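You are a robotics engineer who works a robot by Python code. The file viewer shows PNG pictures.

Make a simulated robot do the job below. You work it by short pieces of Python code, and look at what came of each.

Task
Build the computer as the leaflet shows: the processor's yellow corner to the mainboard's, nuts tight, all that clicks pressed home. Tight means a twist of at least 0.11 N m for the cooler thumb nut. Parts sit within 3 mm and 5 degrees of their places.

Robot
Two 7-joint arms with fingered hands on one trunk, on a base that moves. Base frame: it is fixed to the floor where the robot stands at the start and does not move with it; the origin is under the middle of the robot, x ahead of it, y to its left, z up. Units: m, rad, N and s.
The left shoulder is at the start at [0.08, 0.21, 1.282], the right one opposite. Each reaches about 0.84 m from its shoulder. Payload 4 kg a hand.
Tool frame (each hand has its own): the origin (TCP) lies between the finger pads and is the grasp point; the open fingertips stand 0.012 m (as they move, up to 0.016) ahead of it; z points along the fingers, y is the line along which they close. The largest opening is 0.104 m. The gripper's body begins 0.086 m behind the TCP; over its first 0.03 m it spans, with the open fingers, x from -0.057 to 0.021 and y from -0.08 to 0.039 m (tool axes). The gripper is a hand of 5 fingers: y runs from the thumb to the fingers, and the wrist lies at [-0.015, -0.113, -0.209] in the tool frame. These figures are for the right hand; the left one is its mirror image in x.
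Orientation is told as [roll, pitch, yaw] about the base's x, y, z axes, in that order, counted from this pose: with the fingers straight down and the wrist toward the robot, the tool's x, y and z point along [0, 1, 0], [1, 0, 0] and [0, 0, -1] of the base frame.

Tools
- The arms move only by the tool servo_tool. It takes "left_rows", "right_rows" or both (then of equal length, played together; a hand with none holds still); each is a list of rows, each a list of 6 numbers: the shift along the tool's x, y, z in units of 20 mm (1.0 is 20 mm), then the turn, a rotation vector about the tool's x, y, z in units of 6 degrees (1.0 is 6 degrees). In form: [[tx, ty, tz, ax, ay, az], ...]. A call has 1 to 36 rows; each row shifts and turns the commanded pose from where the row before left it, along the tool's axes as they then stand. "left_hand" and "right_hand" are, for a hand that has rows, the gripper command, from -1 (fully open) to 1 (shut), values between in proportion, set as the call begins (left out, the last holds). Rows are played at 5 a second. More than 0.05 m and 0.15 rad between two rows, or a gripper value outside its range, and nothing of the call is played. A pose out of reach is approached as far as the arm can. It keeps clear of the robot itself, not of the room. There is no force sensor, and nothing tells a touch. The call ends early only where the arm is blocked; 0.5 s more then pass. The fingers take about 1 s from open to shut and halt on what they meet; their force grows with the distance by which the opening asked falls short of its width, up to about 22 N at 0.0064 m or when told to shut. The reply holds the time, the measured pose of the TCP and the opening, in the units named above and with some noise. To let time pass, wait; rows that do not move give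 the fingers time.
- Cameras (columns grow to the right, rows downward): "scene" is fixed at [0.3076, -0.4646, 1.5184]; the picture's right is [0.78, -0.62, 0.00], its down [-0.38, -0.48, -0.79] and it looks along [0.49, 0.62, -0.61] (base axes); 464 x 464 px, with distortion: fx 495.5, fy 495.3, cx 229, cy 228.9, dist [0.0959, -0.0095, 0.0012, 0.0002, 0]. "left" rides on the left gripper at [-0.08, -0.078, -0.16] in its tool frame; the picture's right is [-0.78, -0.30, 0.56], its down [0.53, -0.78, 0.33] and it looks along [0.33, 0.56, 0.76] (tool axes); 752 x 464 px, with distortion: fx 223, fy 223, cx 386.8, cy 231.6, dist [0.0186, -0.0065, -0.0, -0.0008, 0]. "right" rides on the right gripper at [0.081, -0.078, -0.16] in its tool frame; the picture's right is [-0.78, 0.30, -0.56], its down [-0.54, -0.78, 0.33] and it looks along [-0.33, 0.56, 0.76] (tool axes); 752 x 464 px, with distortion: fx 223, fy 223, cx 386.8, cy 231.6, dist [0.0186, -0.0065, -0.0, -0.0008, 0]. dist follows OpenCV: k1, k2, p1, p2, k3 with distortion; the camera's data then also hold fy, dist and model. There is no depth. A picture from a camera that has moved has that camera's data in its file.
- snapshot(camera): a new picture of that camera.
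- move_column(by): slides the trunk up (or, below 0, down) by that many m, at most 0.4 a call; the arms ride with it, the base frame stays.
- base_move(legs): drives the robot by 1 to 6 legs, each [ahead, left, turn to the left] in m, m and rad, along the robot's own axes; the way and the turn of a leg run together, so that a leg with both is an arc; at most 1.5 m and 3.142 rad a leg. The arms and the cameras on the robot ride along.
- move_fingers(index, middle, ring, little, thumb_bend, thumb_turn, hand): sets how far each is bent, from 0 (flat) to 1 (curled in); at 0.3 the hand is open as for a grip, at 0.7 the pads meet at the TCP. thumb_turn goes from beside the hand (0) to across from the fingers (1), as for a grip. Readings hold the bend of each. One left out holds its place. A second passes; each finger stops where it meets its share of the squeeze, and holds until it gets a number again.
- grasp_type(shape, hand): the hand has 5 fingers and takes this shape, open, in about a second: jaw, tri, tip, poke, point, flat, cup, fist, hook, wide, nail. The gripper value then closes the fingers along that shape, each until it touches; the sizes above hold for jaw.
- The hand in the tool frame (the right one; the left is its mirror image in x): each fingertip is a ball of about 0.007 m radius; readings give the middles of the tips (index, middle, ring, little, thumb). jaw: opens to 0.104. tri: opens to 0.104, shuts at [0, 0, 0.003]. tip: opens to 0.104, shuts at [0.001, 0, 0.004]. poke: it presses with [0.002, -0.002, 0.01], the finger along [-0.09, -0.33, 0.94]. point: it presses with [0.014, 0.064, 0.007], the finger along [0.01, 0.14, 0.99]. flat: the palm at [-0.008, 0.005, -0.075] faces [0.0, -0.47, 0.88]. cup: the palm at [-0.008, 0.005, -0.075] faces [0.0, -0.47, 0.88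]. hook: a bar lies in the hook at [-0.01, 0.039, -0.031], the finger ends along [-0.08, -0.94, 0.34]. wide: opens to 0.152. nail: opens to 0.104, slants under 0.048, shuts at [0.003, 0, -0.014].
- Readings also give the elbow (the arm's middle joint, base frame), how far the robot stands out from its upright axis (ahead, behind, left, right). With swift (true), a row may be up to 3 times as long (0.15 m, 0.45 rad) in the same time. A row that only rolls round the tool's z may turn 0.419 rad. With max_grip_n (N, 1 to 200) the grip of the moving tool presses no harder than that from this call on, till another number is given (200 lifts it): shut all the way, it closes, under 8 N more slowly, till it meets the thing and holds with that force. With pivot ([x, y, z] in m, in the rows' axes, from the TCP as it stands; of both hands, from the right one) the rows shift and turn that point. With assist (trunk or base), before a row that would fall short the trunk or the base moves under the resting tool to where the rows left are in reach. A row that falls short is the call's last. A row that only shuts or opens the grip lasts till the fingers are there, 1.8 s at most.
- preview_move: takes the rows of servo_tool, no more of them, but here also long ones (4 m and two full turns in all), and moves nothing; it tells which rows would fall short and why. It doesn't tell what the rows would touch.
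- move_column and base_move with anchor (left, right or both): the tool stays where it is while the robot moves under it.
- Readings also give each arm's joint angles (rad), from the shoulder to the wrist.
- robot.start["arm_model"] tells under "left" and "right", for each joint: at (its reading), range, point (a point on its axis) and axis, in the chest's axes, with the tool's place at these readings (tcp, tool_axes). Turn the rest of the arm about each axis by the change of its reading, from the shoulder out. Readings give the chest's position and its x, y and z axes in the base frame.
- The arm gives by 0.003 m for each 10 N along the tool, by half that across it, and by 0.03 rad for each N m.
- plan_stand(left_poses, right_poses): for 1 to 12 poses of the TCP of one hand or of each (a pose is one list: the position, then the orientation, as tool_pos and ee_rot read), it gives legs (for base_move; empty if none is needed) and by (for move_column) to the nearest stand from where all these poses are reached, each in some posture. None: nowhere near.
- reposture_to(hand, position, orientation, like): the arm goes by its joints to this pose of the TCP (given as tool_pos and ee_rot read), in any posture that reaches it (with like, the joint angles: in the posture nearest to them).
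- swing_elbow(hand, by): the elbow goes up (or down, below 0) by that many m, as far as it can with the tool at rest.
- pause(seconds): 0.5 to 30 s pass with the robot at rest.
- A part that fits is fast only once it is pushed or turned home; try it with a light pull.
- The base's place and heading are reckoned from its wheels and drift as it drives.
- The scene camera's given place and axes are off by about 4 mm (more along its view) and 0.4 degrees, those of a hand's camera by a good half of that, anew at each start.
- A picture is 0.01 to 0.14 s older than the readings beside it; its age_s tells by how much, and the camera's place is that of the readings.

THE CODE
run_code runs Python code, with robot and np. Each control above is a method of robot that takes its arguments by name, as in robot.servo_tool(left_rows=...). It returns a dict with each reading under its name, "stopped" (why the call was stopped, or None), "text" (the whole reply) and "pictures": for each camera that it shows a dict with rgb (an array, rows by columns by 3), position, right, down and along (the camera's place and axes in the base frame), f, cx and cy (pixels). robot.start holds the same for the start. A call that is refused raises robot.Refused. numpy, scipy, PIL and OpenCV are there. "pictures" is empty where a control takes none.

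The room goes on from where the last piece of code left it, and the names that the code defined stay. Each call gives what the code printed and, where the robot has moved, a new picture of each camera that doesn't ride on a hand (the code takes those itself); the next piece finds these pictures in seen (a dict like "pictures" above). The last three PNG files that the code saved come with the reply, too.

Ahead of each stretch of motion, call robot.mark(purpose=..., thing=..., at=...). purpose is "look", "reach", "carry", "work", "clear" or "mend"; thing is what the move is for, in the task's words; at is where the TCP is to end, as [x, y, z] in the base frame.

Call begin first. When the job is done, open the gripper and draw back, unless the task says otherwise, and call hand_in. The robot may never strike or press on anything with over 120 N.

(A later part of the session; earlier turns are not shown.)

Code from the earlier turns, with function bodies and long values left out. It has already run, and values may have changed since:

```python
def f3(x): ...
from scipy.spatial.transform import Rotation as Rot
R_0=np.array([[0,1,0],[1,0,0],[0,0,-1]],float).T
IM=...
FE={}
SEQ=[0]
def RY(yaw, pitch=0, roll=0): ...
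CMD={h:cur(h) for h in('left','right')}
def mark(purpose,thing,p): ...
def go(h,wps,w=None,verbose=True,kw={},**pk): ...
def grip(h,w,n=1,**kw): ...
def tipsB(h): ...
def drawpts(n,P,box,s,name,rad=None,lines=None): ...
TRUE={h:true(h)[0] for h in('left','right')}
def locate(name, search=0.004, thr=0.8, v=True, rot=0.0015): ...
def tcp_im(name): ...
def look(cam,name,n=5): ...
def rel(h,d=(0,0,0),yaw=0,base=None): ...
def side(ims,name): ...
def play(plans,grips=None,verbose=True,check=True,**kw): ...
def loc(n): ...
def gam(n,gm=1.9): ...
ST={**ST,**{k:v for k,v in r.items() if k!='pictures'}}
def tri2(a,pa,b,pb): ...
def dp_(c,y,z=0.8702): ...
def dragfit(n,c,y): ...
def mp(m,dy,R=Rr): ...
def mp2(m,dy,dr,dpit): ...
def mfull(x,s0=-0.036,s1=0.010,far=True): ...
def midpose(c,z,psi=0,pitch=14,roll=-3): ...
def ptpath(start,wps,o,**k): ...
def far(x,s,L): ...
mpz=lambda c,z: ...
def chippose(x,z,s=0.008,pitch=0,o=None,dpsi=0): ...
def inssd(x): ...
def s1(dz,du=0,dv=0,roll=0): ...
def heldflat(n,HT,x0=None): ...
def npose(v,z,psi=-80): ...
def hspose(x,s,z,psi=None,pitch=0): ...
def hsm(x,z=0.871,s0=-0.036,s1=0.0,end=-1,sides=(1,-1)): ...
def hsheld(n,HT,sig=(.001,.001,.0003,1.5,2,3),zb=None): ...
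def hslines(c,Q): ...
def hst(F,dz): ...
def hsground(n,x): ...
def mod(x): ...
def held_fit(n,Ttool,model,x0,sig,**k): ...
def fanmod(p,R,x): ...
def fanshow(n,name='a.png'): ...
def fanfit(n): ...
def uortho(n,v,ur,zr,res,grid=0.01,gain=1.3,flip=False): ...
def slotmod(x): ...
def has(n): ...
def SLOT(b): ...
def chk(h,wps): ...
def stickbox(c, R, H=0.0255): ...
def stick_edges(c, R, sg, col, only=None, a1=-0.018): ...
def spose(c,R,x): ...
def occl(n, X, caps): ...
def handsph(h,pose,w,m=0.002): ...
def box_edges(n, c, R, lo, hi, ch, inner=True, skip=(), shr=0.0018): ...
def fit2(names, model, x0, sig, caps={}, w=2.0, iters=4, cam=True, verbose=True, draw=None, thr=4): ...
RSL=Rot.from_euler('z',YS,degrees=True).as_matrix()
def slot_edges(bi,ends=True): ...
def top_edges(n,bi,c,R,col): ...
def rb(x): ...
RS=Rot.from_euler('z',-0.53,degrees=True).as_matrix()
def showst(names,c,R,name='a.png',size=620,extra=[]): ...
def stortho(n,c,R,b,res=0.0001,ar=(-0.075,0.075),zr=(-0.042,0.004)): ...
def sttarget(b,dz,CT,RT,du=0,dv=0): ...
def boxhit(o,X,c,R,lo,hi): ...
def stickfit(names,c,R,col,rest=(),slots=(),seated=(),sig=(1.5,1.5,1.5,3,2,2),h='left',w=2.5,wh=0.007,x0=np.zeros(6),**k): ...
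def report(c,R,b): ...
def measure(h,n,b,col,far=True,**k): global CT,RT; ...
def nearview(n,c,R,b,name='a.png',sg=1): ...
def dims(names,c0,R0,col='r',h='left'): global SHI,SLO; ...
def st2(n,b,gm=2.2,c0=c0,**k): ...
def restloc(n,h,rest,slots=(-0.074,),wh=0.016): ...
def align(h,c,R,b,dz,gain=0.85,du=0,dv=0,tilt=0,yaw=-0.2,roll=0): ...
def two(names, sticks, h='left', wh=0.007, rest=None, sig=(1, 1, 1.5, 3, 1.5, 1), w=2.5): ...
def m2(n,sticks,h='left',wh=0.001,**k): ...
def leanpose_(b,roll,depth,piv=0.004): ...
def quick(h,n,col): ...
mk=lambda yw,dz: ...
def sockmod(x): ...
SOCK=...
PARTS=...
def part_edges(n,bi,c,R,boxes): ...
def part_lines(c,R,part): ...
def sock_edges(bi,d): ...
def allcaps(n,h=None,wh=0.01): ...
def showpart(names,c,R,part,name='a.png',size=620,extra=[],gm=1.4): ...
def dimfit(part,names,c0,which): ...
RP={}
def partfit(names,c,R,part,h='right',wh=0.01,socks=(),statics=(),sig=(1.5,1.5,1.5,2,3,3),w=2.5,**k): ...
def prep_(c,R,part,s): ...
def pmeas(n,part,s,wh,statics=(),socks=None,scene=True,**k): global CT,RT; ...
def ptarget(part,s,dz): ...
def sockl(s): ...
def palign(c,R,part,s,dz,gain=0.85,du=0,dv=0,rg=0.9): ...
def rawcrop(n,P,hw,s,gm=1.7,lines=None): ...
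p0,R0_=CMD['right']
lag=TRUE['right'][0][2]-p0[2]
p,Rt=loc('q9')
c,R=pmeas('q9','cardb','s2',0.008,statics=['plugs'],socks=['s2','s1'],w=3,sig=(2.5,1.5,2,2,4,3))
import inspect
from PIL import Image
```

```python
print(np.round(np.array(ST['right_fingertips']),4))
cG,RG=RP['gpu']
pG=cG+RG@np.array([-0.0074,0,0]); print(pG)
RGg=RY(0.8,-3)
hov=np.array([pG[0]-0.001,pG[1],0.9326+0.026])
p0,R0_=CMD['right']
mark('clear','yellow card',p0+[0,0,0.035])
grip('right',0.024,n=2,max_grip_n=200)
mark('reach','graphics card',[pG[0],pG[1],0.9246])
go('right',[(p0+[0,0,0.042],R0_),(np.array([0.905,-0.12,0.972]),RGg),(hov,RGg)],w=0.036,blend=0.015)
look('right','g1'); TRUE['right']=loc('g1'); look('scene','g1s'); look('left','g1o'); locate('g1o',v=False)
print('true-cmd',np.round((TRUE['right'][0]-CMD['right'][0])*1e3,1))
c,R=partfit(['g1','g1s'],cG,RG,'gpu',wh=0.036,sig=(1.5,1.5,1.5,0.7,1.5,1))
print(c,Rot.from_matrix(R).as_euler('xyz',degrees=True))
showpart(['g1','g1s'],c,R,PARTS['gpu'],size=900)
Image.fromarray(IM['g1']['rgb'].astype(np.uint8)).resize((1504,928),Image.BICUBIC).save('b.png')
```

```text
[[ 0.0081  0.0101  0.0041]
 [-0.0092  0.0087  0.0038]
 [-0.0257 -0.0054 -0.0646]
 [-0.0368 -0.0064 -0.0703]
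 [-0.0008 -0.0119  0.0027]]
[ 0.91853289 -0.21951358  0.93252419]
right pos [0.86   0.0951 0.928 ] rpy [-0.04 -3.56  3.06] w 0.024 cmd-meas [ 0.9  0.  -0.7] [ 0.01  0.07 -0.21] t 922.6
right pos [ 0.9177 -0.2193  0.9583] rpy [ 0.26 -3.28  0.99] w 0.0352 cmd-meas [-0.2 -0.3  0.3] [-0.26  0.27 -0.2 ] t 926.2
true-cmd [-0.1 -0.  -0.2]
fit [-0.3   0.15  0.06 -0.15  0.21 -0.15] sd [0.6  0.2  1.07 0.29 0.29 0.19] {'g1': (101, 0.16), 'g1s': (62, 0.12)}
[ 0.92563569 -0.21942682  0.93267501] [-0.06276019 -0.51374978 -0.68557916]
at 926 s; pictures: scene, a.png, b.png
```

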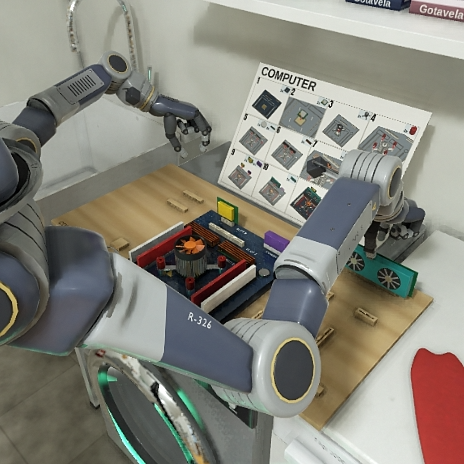

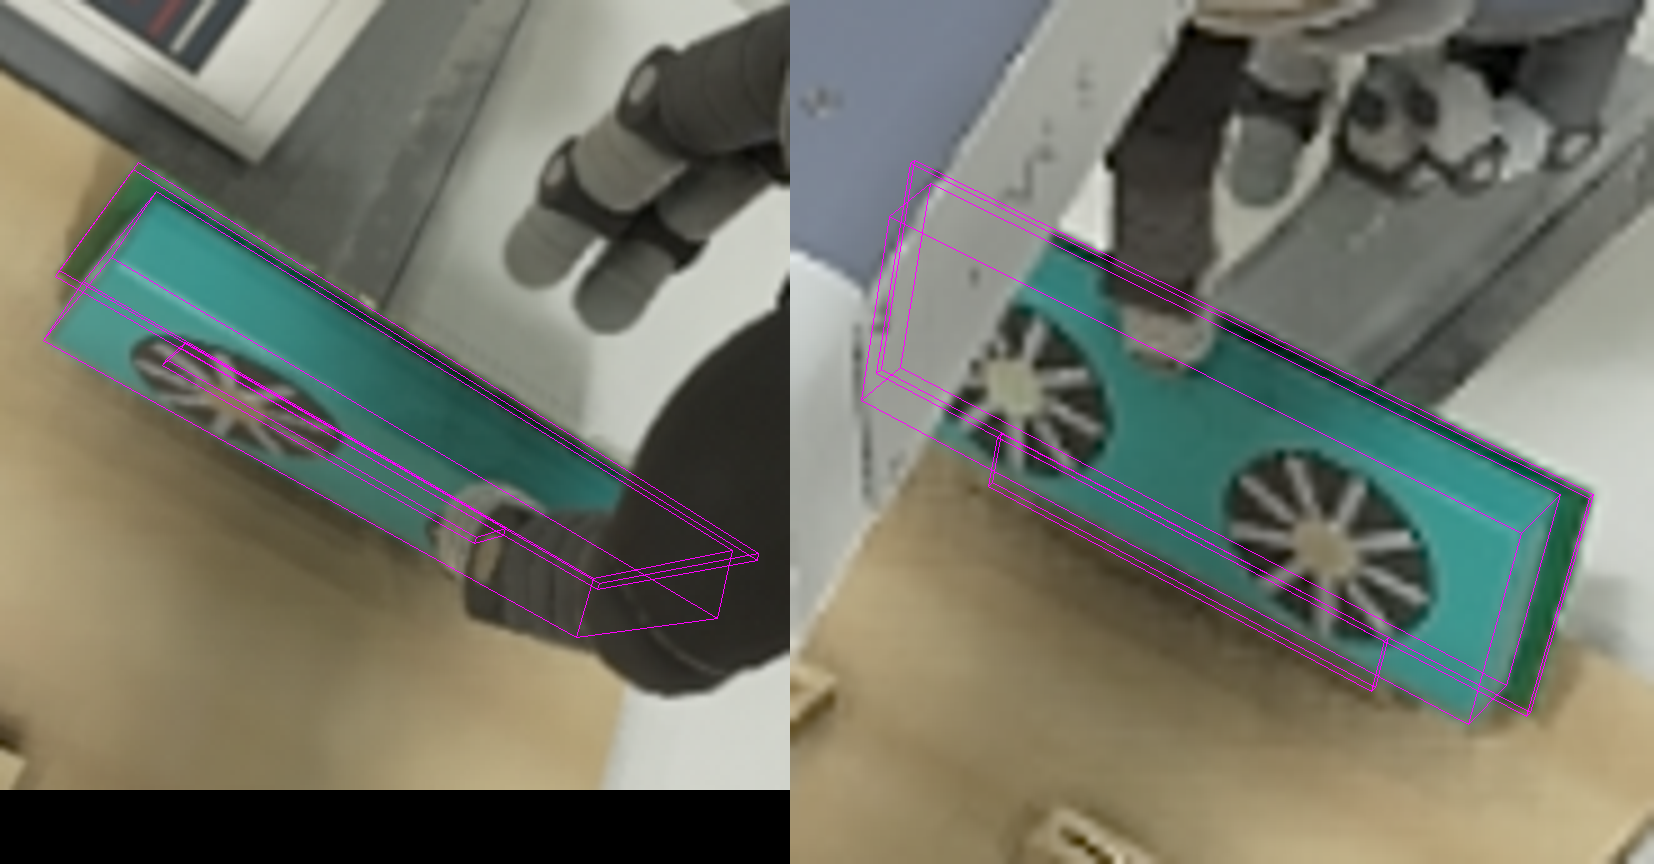

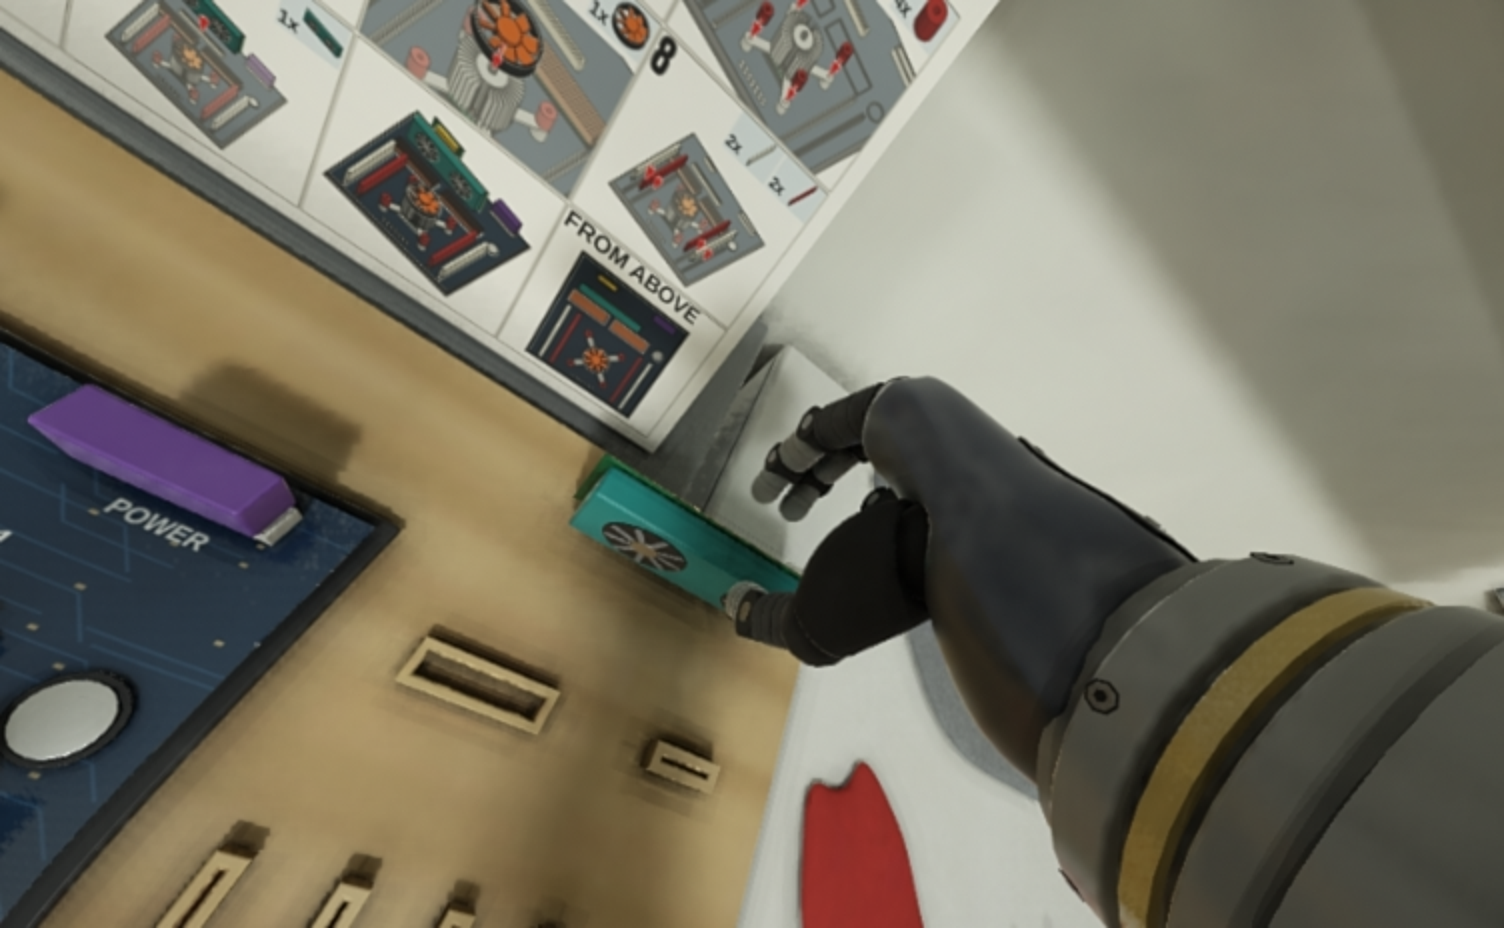

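```python
print(np.round(np.array(ST['right_fingertips']),4)); print(np.round(tipsB('right'),4))
cG,RG=c,R
pG=cG+RG@np.array([-0.0074,0,0])
FE['gfan1']['gone']=FE['gfan2']['gone']=SEQ[0]
tg=np.array([pG[0]+0.0006,pG[1]+0.0003,0.9246])
RGg=RY(0.5,-2.7)
mark('reach','graphics card',tg)
go('right',[(tg,RGg)],w=0.032,step=0.015)
grip('right',0.0,n=2,max_grip_n=20)
print(np.round(np.array(ST['right_fingertips']),4)); print(np.round(tipsB('right'),4))
look('right','g2'); TRUE['right']=loc('g2'); look('scene','g2s')
c,R=partfit(['g2','g2s'],cG,RG,'gpu',wh=0.016,sig=(1.5,1.5,1.5,0.7,2,1))
print(c,Rot.from_matrix(R).as_euler('xyz',degrees=True))
p,Rt=tcp_im('g2'); CT=Rt.T@(c-p); RT=Rt.T@R; print(np.round(CT*1e3,1), 'true-cmd',np.round((p-CMD['right'][0])*1e3,1))
showpart(['g2','g2s'],c,R,PARTS['gpu'],size=900)
```

```text
[[ 0.0083  0.0253  0.0037]
 [-0.009   0.0261  0.0039]
 [-0.0245 -0.007  -0.0549]
 [-0.0359 -0.0073 -0.0621]
 [-0.0009 -0.0263  0.0034]]
[[ 0.9427 -0.2108  0.9561]
 [ 0.9439 -0.2281  0.9559]
 [ 0.9078 -0.2445  1.0127]
 [ 0.9073 -0.2559  1.0198]
 [ 0.8914 -0.2209  0.9535]]
right pos [ 0.9187 -0.2192  0.9237] rpy [-0.1  -2.74  0.7 ] w 0.0329 cmd-meas [0.2 0.2 0.9] [ 0.1   0.04 -0.19] t 927.6
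right pos [ 0.9184 -0.2192  0.9238] rpy [-0.11 -2.74  0.7 ] w 0.0123 cmd-meas [0.4 0.2 0.8] [ 0.11  0.04 -0.2 ] t 929.1
[[ 0.0089  0.013   0.0042]
 [-0.0081  0.0124  0.0036]
 [-0.025  -0.0068 -0.0579]
 [-0.0354 -0.0088 -0.0636]
 [ 0.0003 -0.0142  0.0035]]
[[ 0.9315 -0.2101  0.9202]
 [ 0.9311 -0.2271  0.9208]
 [ 0.9092 -0.2442  0.9814]
 [ 0.907  -0.2546  0.987 ]
 [ 0.9044 -0.2191  0.9196]]
few marks []
fit [-0.07 -0.4   0.26 -0.12  0.14  0.  ] sd [1.02 0.67 1.07 0.28 0.42 0.25] {'g2': (83, 0.12), 'g2s': (55, 0.19)}
[ 0.92555441 -0.21982464  0.93293492] [-0.18352188 -0.37784936 -0.68437915]
[-0.9  7.1 -8.6] true-cmd [ 0.   0.  -0.6]
at 929 s; pictures: scene, a.png
```

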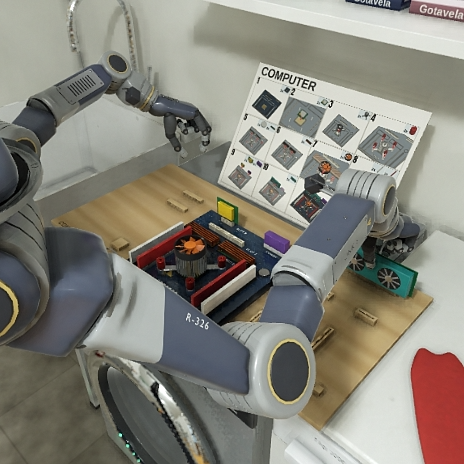

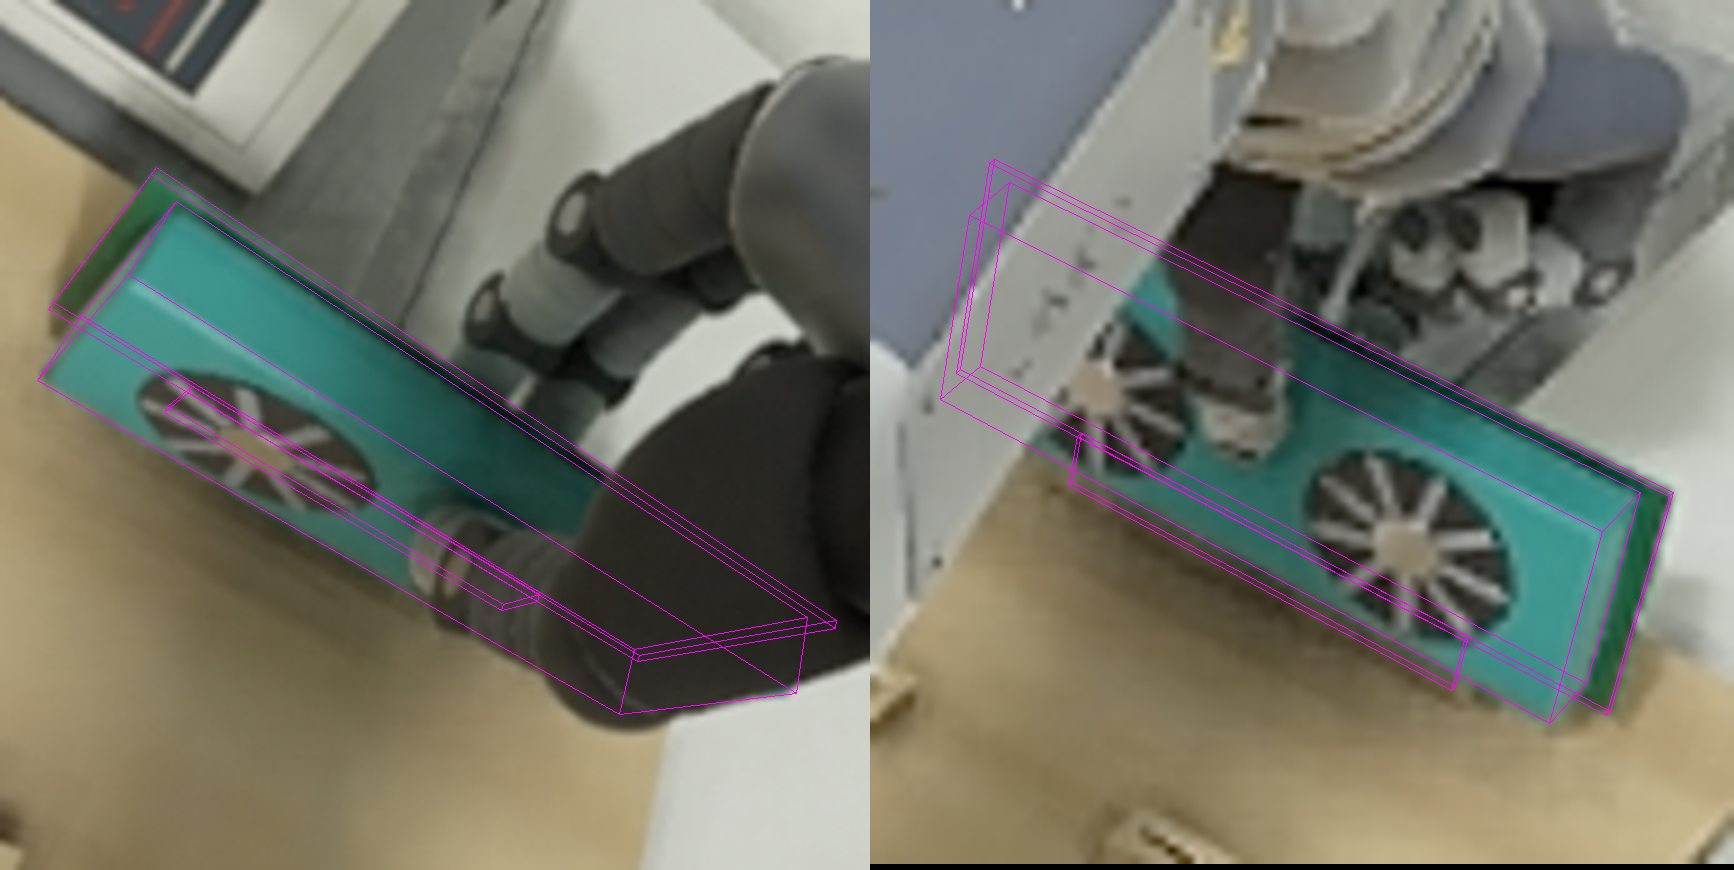

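```python
RP['cards']=(np.array([0.8640,0.0929,0.9315]),RSL); PARTS['cards']=PARTS['cardb']
mark('carry','graphics card',ptarget('gpu','s1',0.0)[0])
go('right',[rel('right',(0,0,0.016)),rel('right',(-0.002,0.0,0.045))],step=0.012,blend=0.005)
print(np.round(np.array(ST['right_fingertips']),4))
c,R=pmeas('g3','gpu','s1',0.016,socks=[],sig=(1.5,1.5,1.5,3,3,3))
showpart(['g3','g3s'],c,R,PARTS['gpu'],size=900)
side([rawcrop('g3s',c+[0,0,-0.04],52,9,1.2),rawcrop('g3',c+[0,0,-0.04],80,6,1.3)],'b.png')
```

```text
right pos [ 0.9168 -0.2191  0.9696] rpy [-0.11 -2.7   0.64] w 0.0112 cmd-meas [ 0.   0.1 -0. ] [ 0.11 -0.   -0.14] t 930.7
[[ 0.0085  0.0124  0.005 ]
 [-0.0081  0.0124  0.0036]
 [-0.0249 -0.0055 -0.0647]
 [-0.0373 -0.0059 -0.0718]
 [ 0.0003 -0.0142  0.0035]]
fit [ 0.57 -0.1  -1.41  0.38 -0.44 -0.77] sd [0.34 0.2  0.38 0.26 0.19 0.2 ] {'g3': (85, 0.17), 'g3o': (50, 0.19), 'g3s': (54, 0.15)}
blade left [ 101.17 -281.55   17.59] right [  99.68 -281.54   17.18] rpy [ 0.26 -0.69 -0.96]
true-cmd [0.2 0.5 0. ] w 0.0112 CT [-1.   7.4 -7.1]
at 931 s; pictures: scene, a.png, b.png
```

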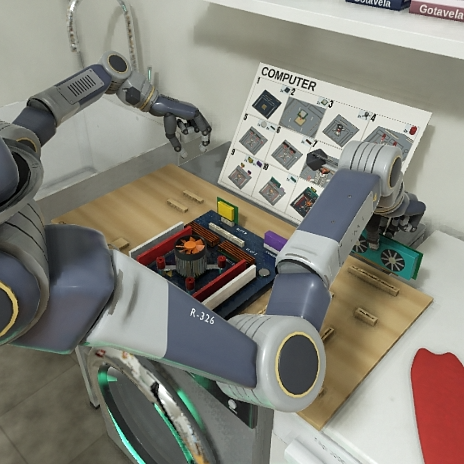

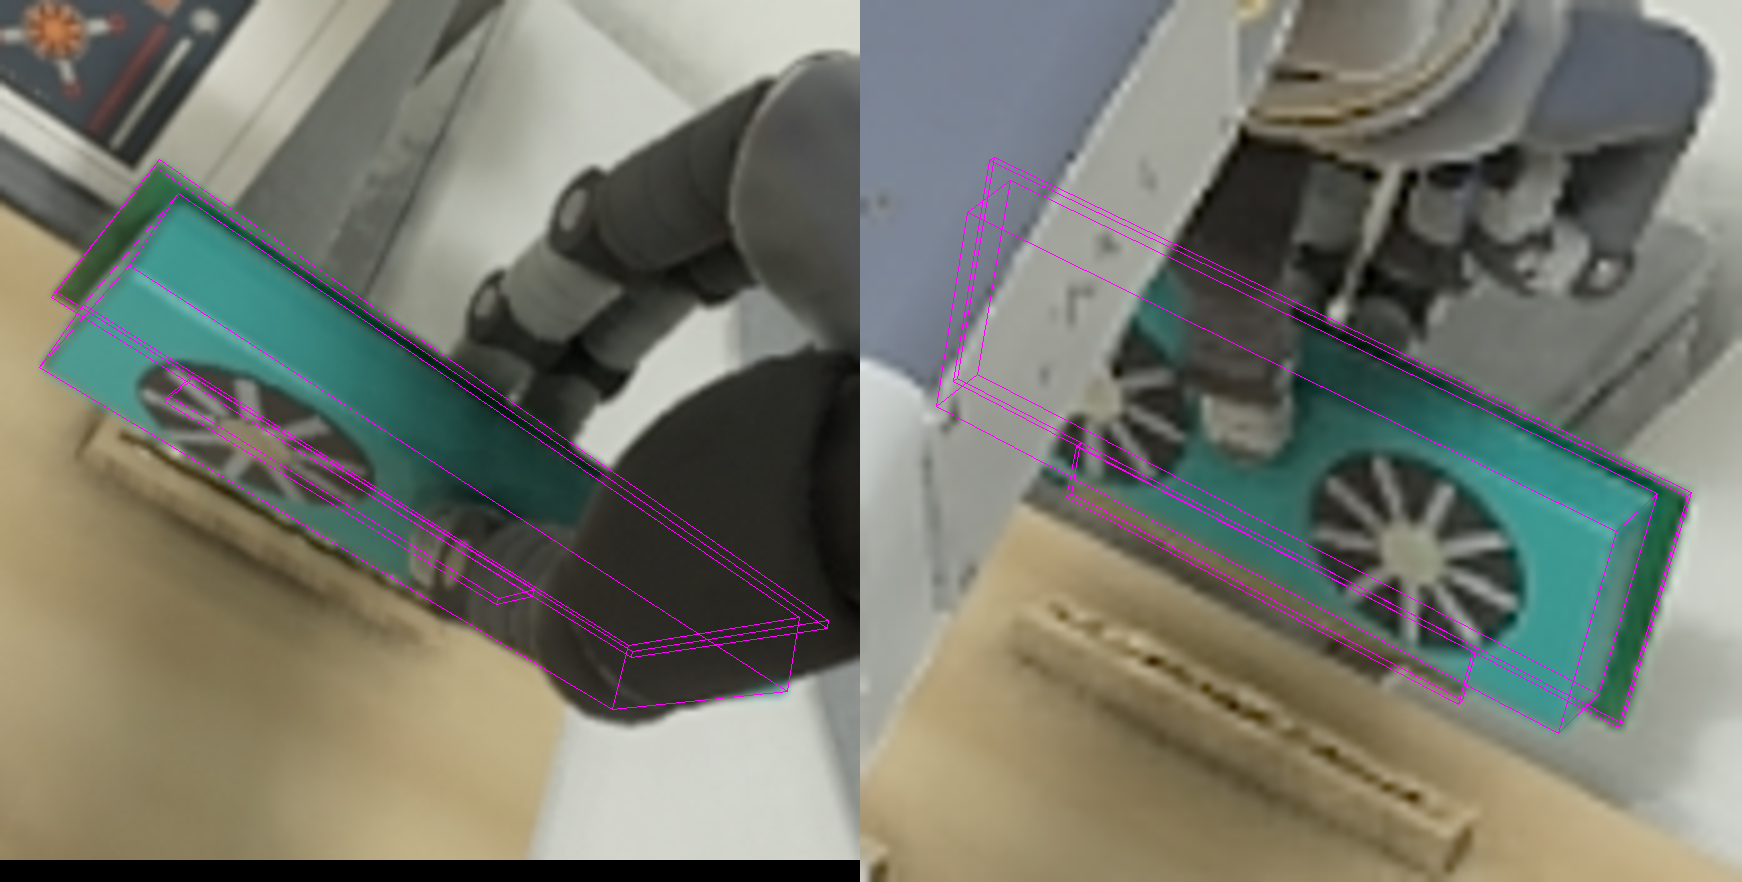

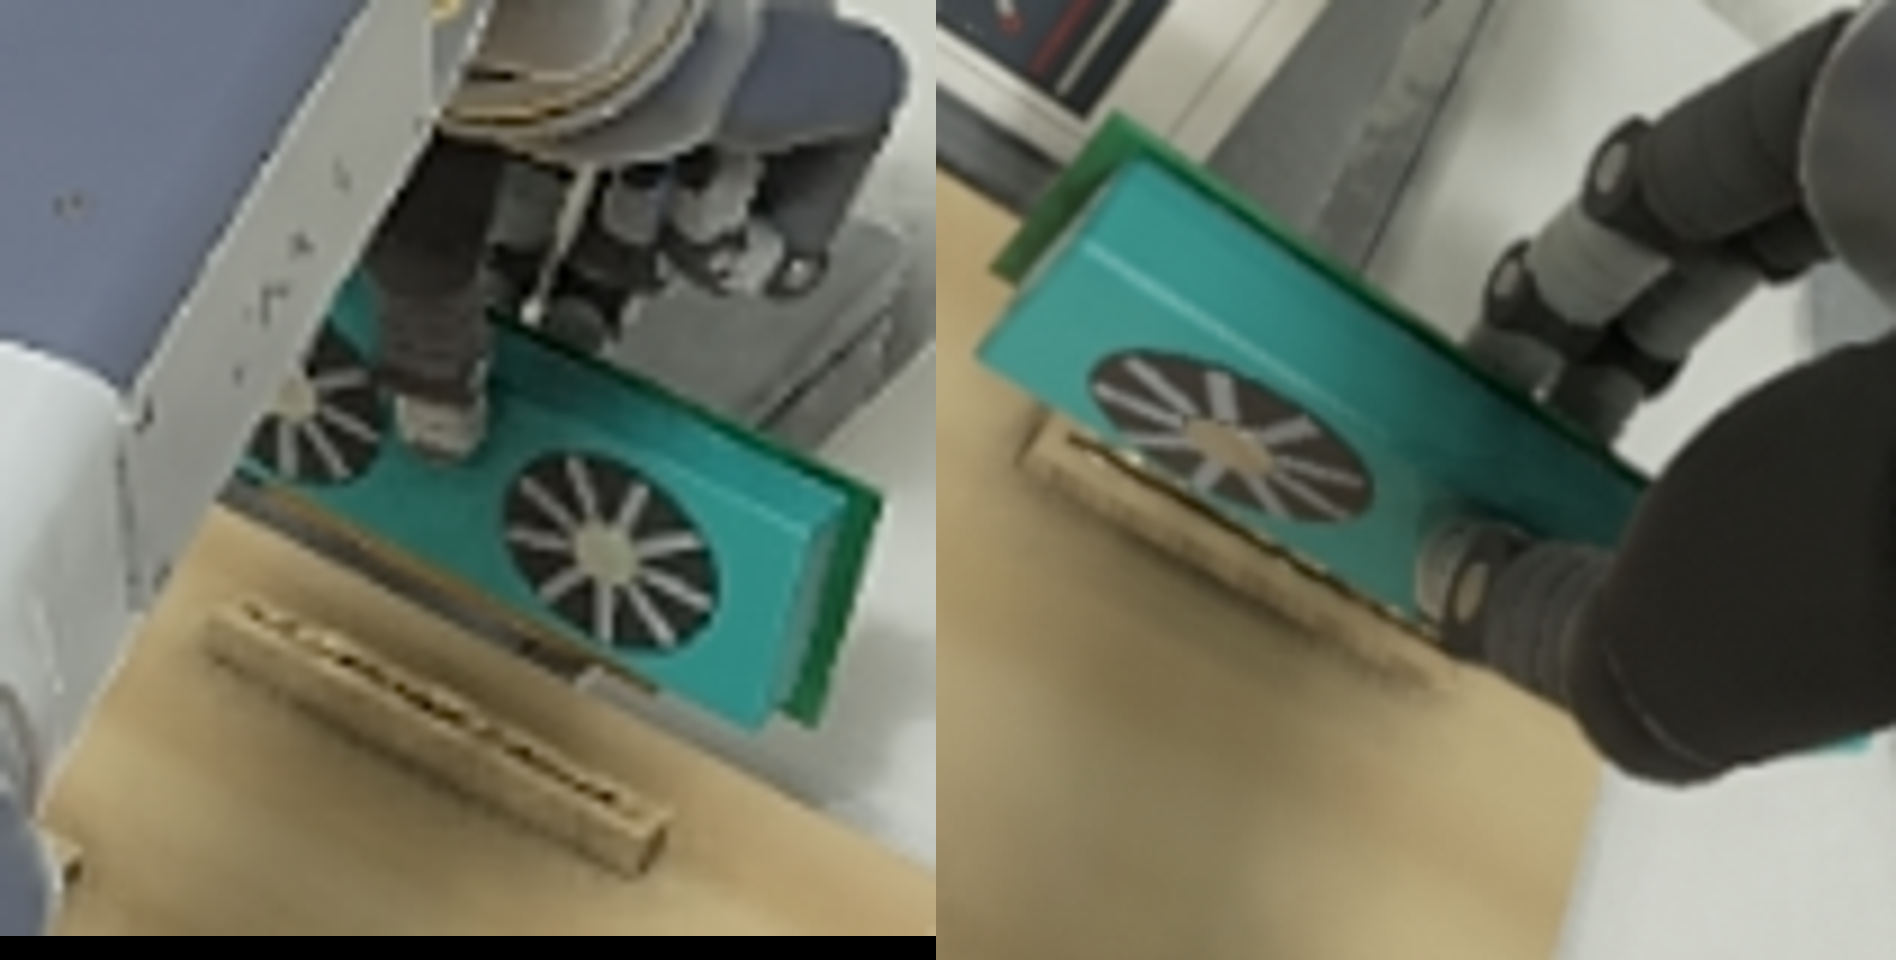

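```python
pT,RTg=ptarget('gpu','s1',0.007); print(pT,Rot.from_matrix(RTg@R_0.T).as_euler('xyz',degrees=True))
mark('carry','graphics card',ptarget('gpu','s1',-0.011)[0])
go('right',[(np.array([pT[0]+0.012,-0.14,pT[2]+0.028]),RTg),(np.array([pT[0],pT[1]-0.03,pT[2]+0.016]),RTg),(pT+[0,0,0.008],RTg),(pT,RTg)],step=0.024,blend=0.012)
print(np.round(np.array(ST['right_fingertips']),4))
c,R=pmeas('g4','gpu','s1',0.016,statics=('cards',),sig=(1.5,1.5,1.5,3,3,3))
showpart(['g4','g4o','g4s'],c,R,PARTS['gpu'],extra=sockl('s1'))
side([rawcrop('g4',SOCK['s1'][0]+[0,0.02,0.01],60,8,1.6),rawcrop('g4o',SOCK['s1'][0]+[0,0.02,0.01],48,10,1.6)],'b.png')
```

```text
[0.82030008 0.06414291 0.95931009] [-0.30357579 -1.89796756  1.58907195]
right pos [0.8192 0.0632 0.9603] rpy [-0.09 -2.06  1.98] w 0.0109 cmd-meas [ 1.1  1.  -1. ] [-0.21  0.15 -0.4 ] t 935.1
[[ 0.0085  0.0124  0.005 ]
 [-0.0088  0.0113  0.0038]
 [-0.0251 -0.0039 -0.0644]
 [-0.0373 -0.0059 -0.0718]
 [ 0.0016 -0.0134  0.0027]]
fit [-0.06 -0.28  0.26 -1.31 -0.09 -1.65] sd [0.08 0.19 0.26 0.25 0.1  0.06] {'g4': (117, 0.2), 'g4o': (182, 0.24), 'g4s': (53, 0.13)}
blade left [ 0.16 -2.7   7.08] right [-1.87 -2.66  8.85] rpy [-1.14 -0.32 -1.3 ]
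true-cmd [-1.1 -1.   0.6] w 0.0109 CT [-1.3  7.4 -7.4]
at 935 s; pictures: scene, a.png, b.png
```

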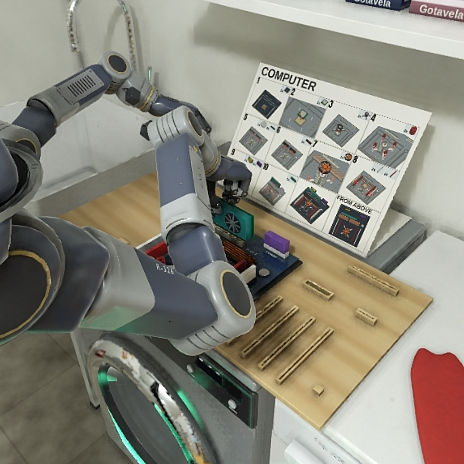

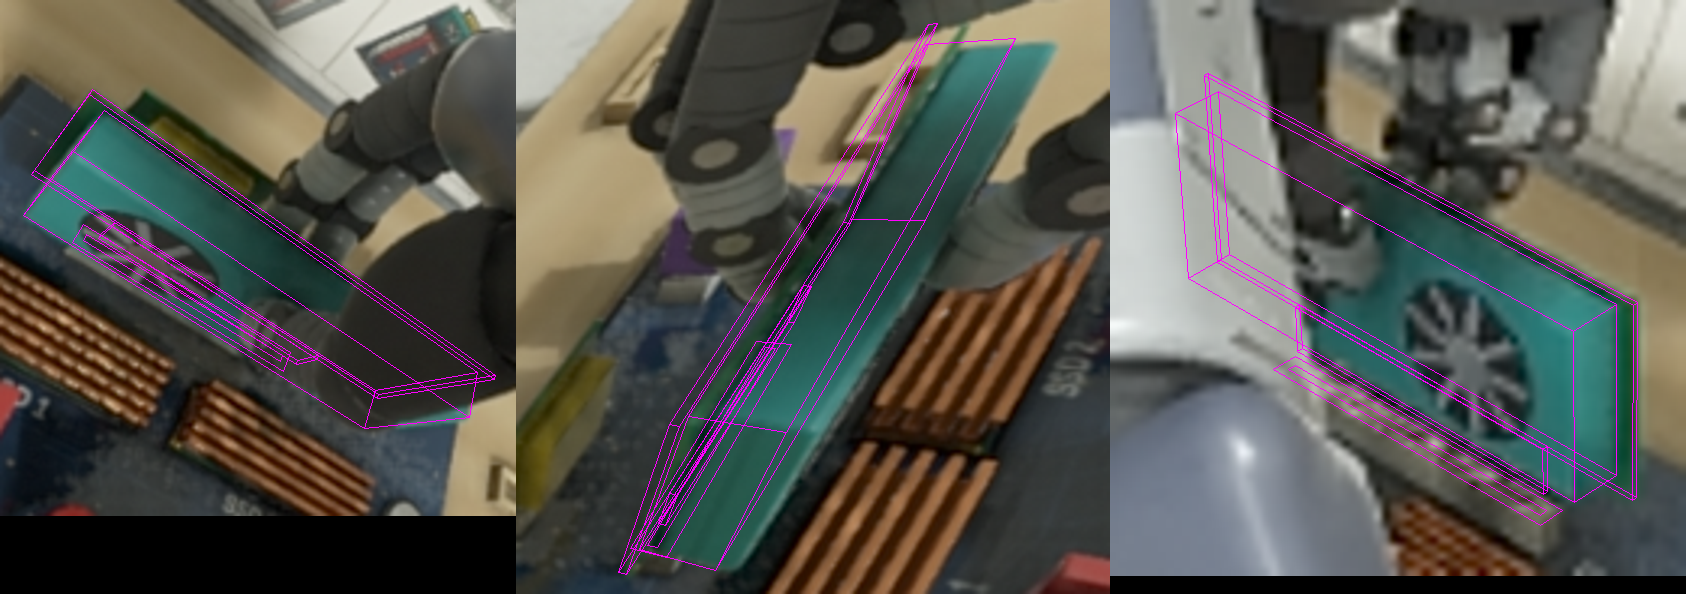

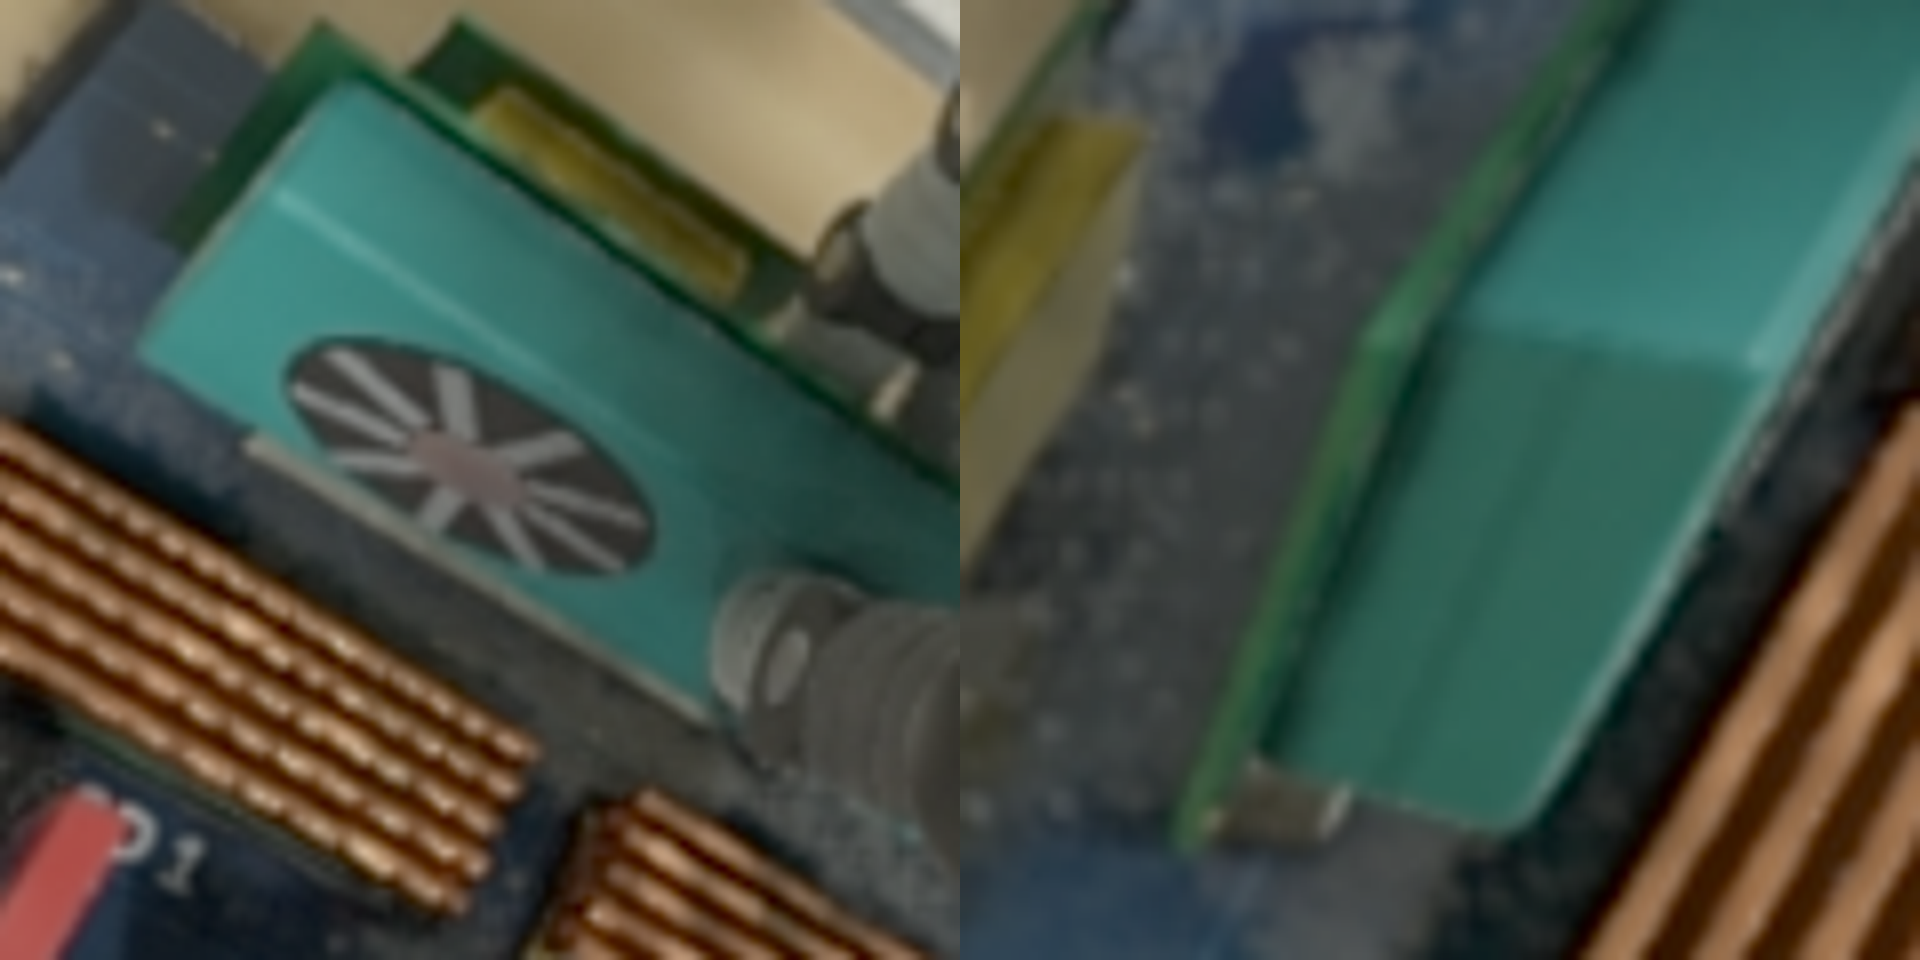

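```python
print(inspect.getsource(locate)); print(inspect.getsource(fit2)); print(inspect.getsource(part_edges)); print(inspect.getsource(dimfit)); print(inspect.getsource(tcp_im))
print(list(FE.keys()))
for n in ['g0l','g3o','g4o']: print(n,IM[n]['position'],IM[n]['along'])
locate('g4o',v=True)
print(IM['g4o']['position'],IM['g4o']['along'])
```

```text
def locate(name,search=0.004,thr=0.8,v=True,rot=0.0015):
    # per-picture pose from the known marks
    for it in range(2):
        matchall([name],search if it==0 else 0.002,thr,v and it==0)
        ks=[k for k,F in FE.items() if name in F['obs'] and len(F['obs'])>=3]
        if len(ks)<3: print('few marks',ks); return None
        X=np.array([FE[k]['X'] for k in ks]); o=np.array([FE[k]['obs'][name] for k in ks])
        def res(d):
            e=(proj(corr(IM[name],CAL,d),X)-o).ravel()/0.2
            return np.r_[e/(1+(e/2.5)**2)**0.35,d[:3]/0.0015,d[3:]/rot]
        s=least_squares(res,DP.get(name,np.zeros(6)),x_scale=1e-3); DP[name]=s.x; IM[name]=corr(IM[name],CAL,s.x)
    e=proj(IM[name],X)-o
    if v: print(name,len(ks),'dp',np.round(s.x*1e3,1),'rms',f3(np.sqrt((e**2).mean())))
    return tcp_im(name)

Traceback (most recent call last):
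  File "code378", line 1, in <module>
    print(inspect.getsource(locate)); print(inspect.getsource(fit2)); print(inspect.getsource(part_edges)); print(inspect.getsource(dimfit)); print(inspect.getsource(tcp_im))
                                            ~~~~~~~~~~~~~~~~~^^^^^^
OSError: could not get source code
at 935 s; pictures: none, as the robot has not moved
```

```python
print(list(FE.keys()))
for n in ['g0l','g3o','g4o']: print(n,IM[n]['position'],IM[n]['along'])
locate('g4o',v=True); locate('g4',v=True)
print(IM['g4o']['position'],IM['g4o']['along'])
L=part_lines(c,R,PARTS['gpu'])+part_lines(*RP['cards'],PARTS['cards'])+part_lines(*RP['plugs'],PARTS['plugs'])+sockl('s1')
gam('g4o',1.5)
a=drawpts('_g',None,(540,100,720,290),5,None,lines=L); b=drawpts('_g',None,(540,100,720,290),5,None)
side([a,b],'a.png')
```

```text
(names, model, x0, sig, caps={}, w=2.0, iters=4, cam=True, verbose=True, draw=None, thr=4)
['tri', 'ssd2', 'slot1', 'slot2', 'power', 'ssd1', 'sock', 'caps', 'comp1', 'comp2', 'ssdFa', 'ssdFb', 'ring', 'cpu', 'ssdR', 'lf00', 'lf01', 'lf02', 'lf10', 'lf11', 'lf12', 'lf13', 'lf20', 'lf21', 'lf22', 'lf23', 'd0', 'd1', 'd2', 'd3', 'd4', 'd5', 'd6', 'd7', 'd8', 'd9', 'd10', 'd11', 'd12', 'd13', 'd14', 'd15', 'd16', 'compL2a', 'compL2b', 'a46', 'a47', 'a48', 'a49', 'a50', 'bar1', 'bar2', 'ssdRa', 'gfan1', 'gfan2']
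g0l [0.81120954 0.28796261 1.1174499 ] [ 0.70937115 -0.21993719 -0.66964184]
g3o [0.81076273 0.28640846 1.11730767] [ 0.70934118 -0.21857392 -0.67011979]
g4o [0.8105403  0.28716673 1.11680307] [ 0.70980095 -0.21886539 -0.66953756]
g4o  lf01(0.93 -0.0 0.3) lf02(0.95 0.0 0.1) lf11(0.97 -0.1 0.1) lf12(0.93 -0.1 -0.2) lf13(0.92 0.0 -0.2) lf20(0.97 -0.1 0.1) lf21(0.97 -0.1 0.0) a46(0.94 -0.0 -0.0) a49(0.80 -0.1 -0.0) bar1(0.88 -0.1 0.1) bar2(0.84 -0.1 0.2)
g4o 12 dp [-0.1  1.  -0.5  0.   0.7  0.4] rms 0.0968
g4  ssd1(0.82 0.1 -0.0) lf00(0.95 -0.2 0.1) lf01(0.94 -0.2 0.3) lf11(0.97 -0.2 0.0) lf12(0.88 -0.1 -0.3) lf22(0.94 0.2 -0.4) lf23(0.95 0.1 -0.0) d0(0.93 0.1 0.1) d4(0.90 0.0 -0.3) d5(0.85 -0.1 0.0) d6(0.81 0.3 0.2) d16(0.88 0.1 -0.1) a46(0.89 0.2 0.1) a47(0.98 -0.1 -0.2) bar1(0.92 0.1 0.3) bar2(0.91 -0.4 0.3)
g4 16 dp [-0.2  0.2 -0.5 -1.  -1.  -0.8] rms 0.2006
[0.81058426 0.28710793 1.11680163] [ 0.70981878 -0.2187959  -0.66954138]
at 935 s; pictures: a.png
```

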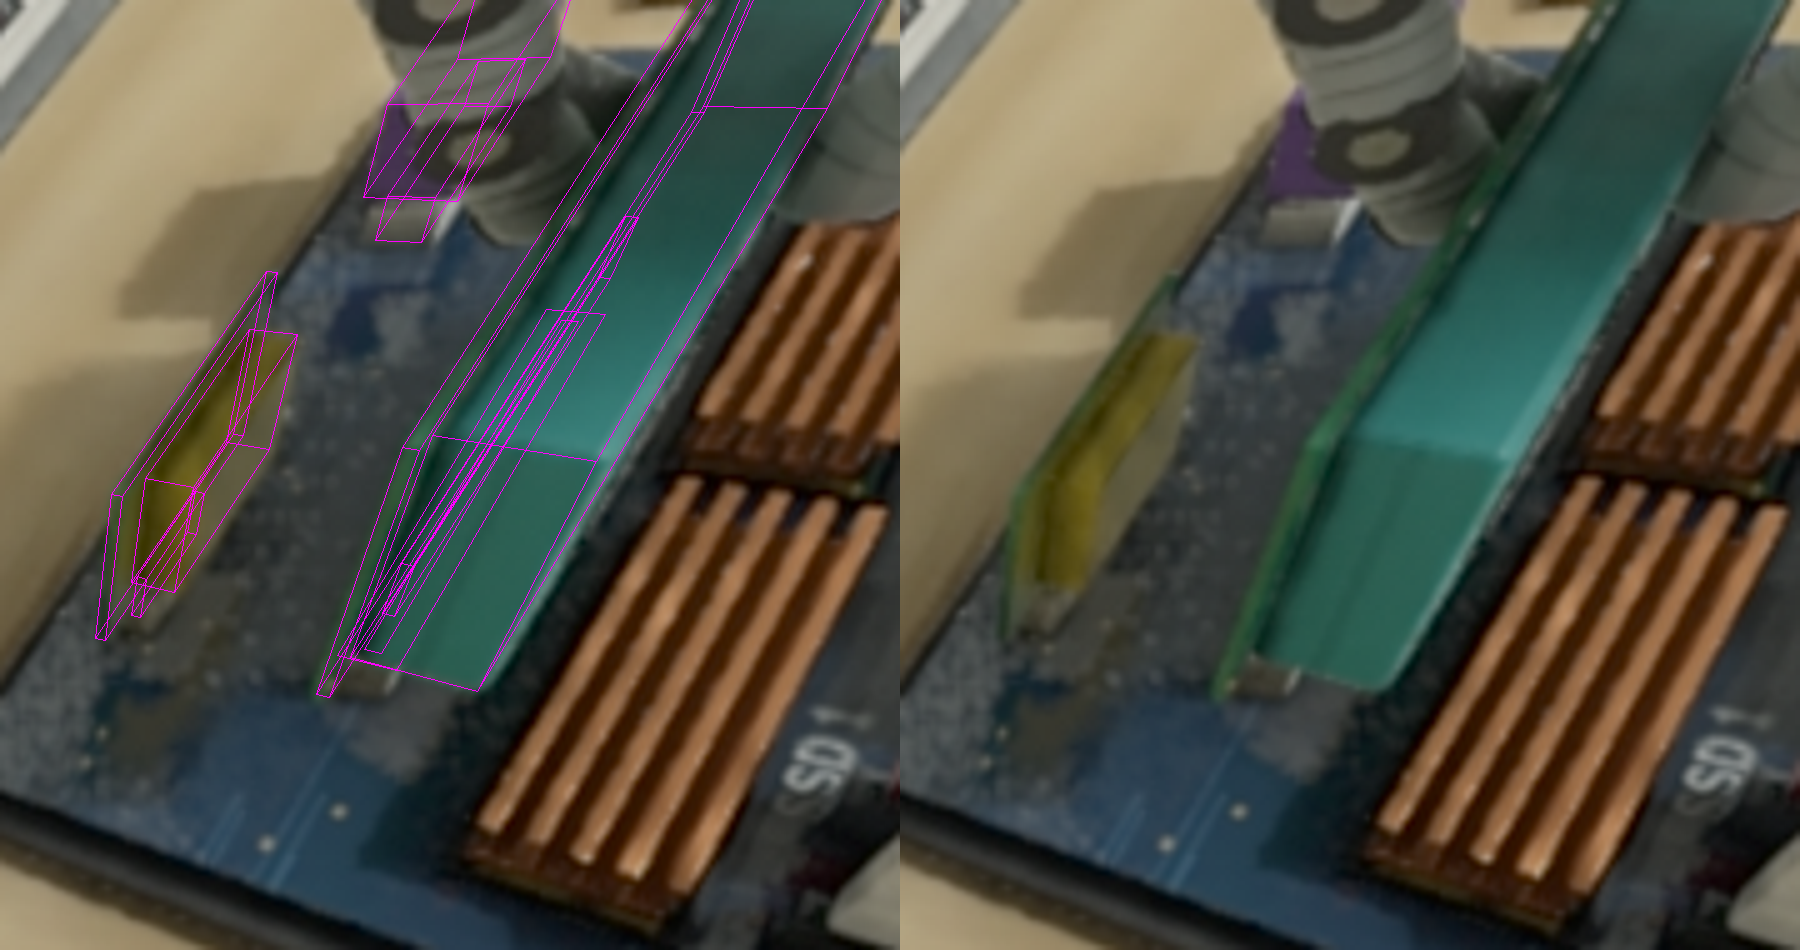

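```python
import copy
gpu_old=copy.deepcopy(PARTS['gpu'])
_RS=RS; RS=R
try:
    c2,R2=dimfit('gpu',['g4','g4o','g4s'],c,[[(1,0,0,-1)],[(1,0,1,-1),(1,1,1,1)],[(0,0,1,-1),(0,1,1,1)],[(1,0,2,-1)],[(1,1,2,1)],[(0,0,2,-1)]])
finally: RS=_RS
prep_(c2,R2,'gpu','s1')
c3,R3=partfit(['g4','g4o','g4s'],c2,R2,'gpu',wh=0.016,socks=['s1'],statics=('cards','plugs'),sig=(1.5,1.5,1.5,3,3,3)); prep_(c3,R3,'gpu','s1')
def sp2(n,box,s,L,gm=1.5,both=True):
    gam(n,gm); return [drawpts('_g',None,box,s,None,lines=L)]+([drawpts('_g',None,box,s,None)] if both else [])
L=part_lines(c3,R3,PARTS['gpu'])+sockl('s1')
side(sp2('g4o',(590,170,680,250),10,L),'a.png')
side(sp2('g4',(270,210,400,340),7,L),'b.png')
side(sp2('g4s',(205,195,265,260),14,L,1.3),'c.png')
```

```text
gpu [0.8263 0.0624 0.9679] [ 0.01  0.21  0.23  0.27 -1.1   0.09  0.99 -0.85 -0.13  0.73 -0.01  0.01] [(array([-0.0008, -0.0744, -0.058 ]), array([0.0008, 0.0744, 0.    ])), (array([-0.0165, -0.0685, -0.0537]), array([-0.0008,  0.0685, -0.0024]))] {'g4': 66, 'g4o': 140, 'g4s': 53}
blade left [ 1.49 -2.17  7.53] right [-0.39 -2.14  8.89] rpy [-0.87 -1.42 -1.19]
fit [-0.07 -0.08 -0.14  0.13 -0.06  0.04] sd [0.07 0.14 0.18 0.17 0.09 0.05] {'g4': (118, 0.2), 'g4o': (206, 0.19), 'g4s': (84, 0.12)}
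blade left [ 1.47 -2.09  7.5 ] right [-0.35 -2.06  8.65] rpy [-0.74 -1.48 -1.15]
at 935 s; pictures: a.png, b.png, c.png
```

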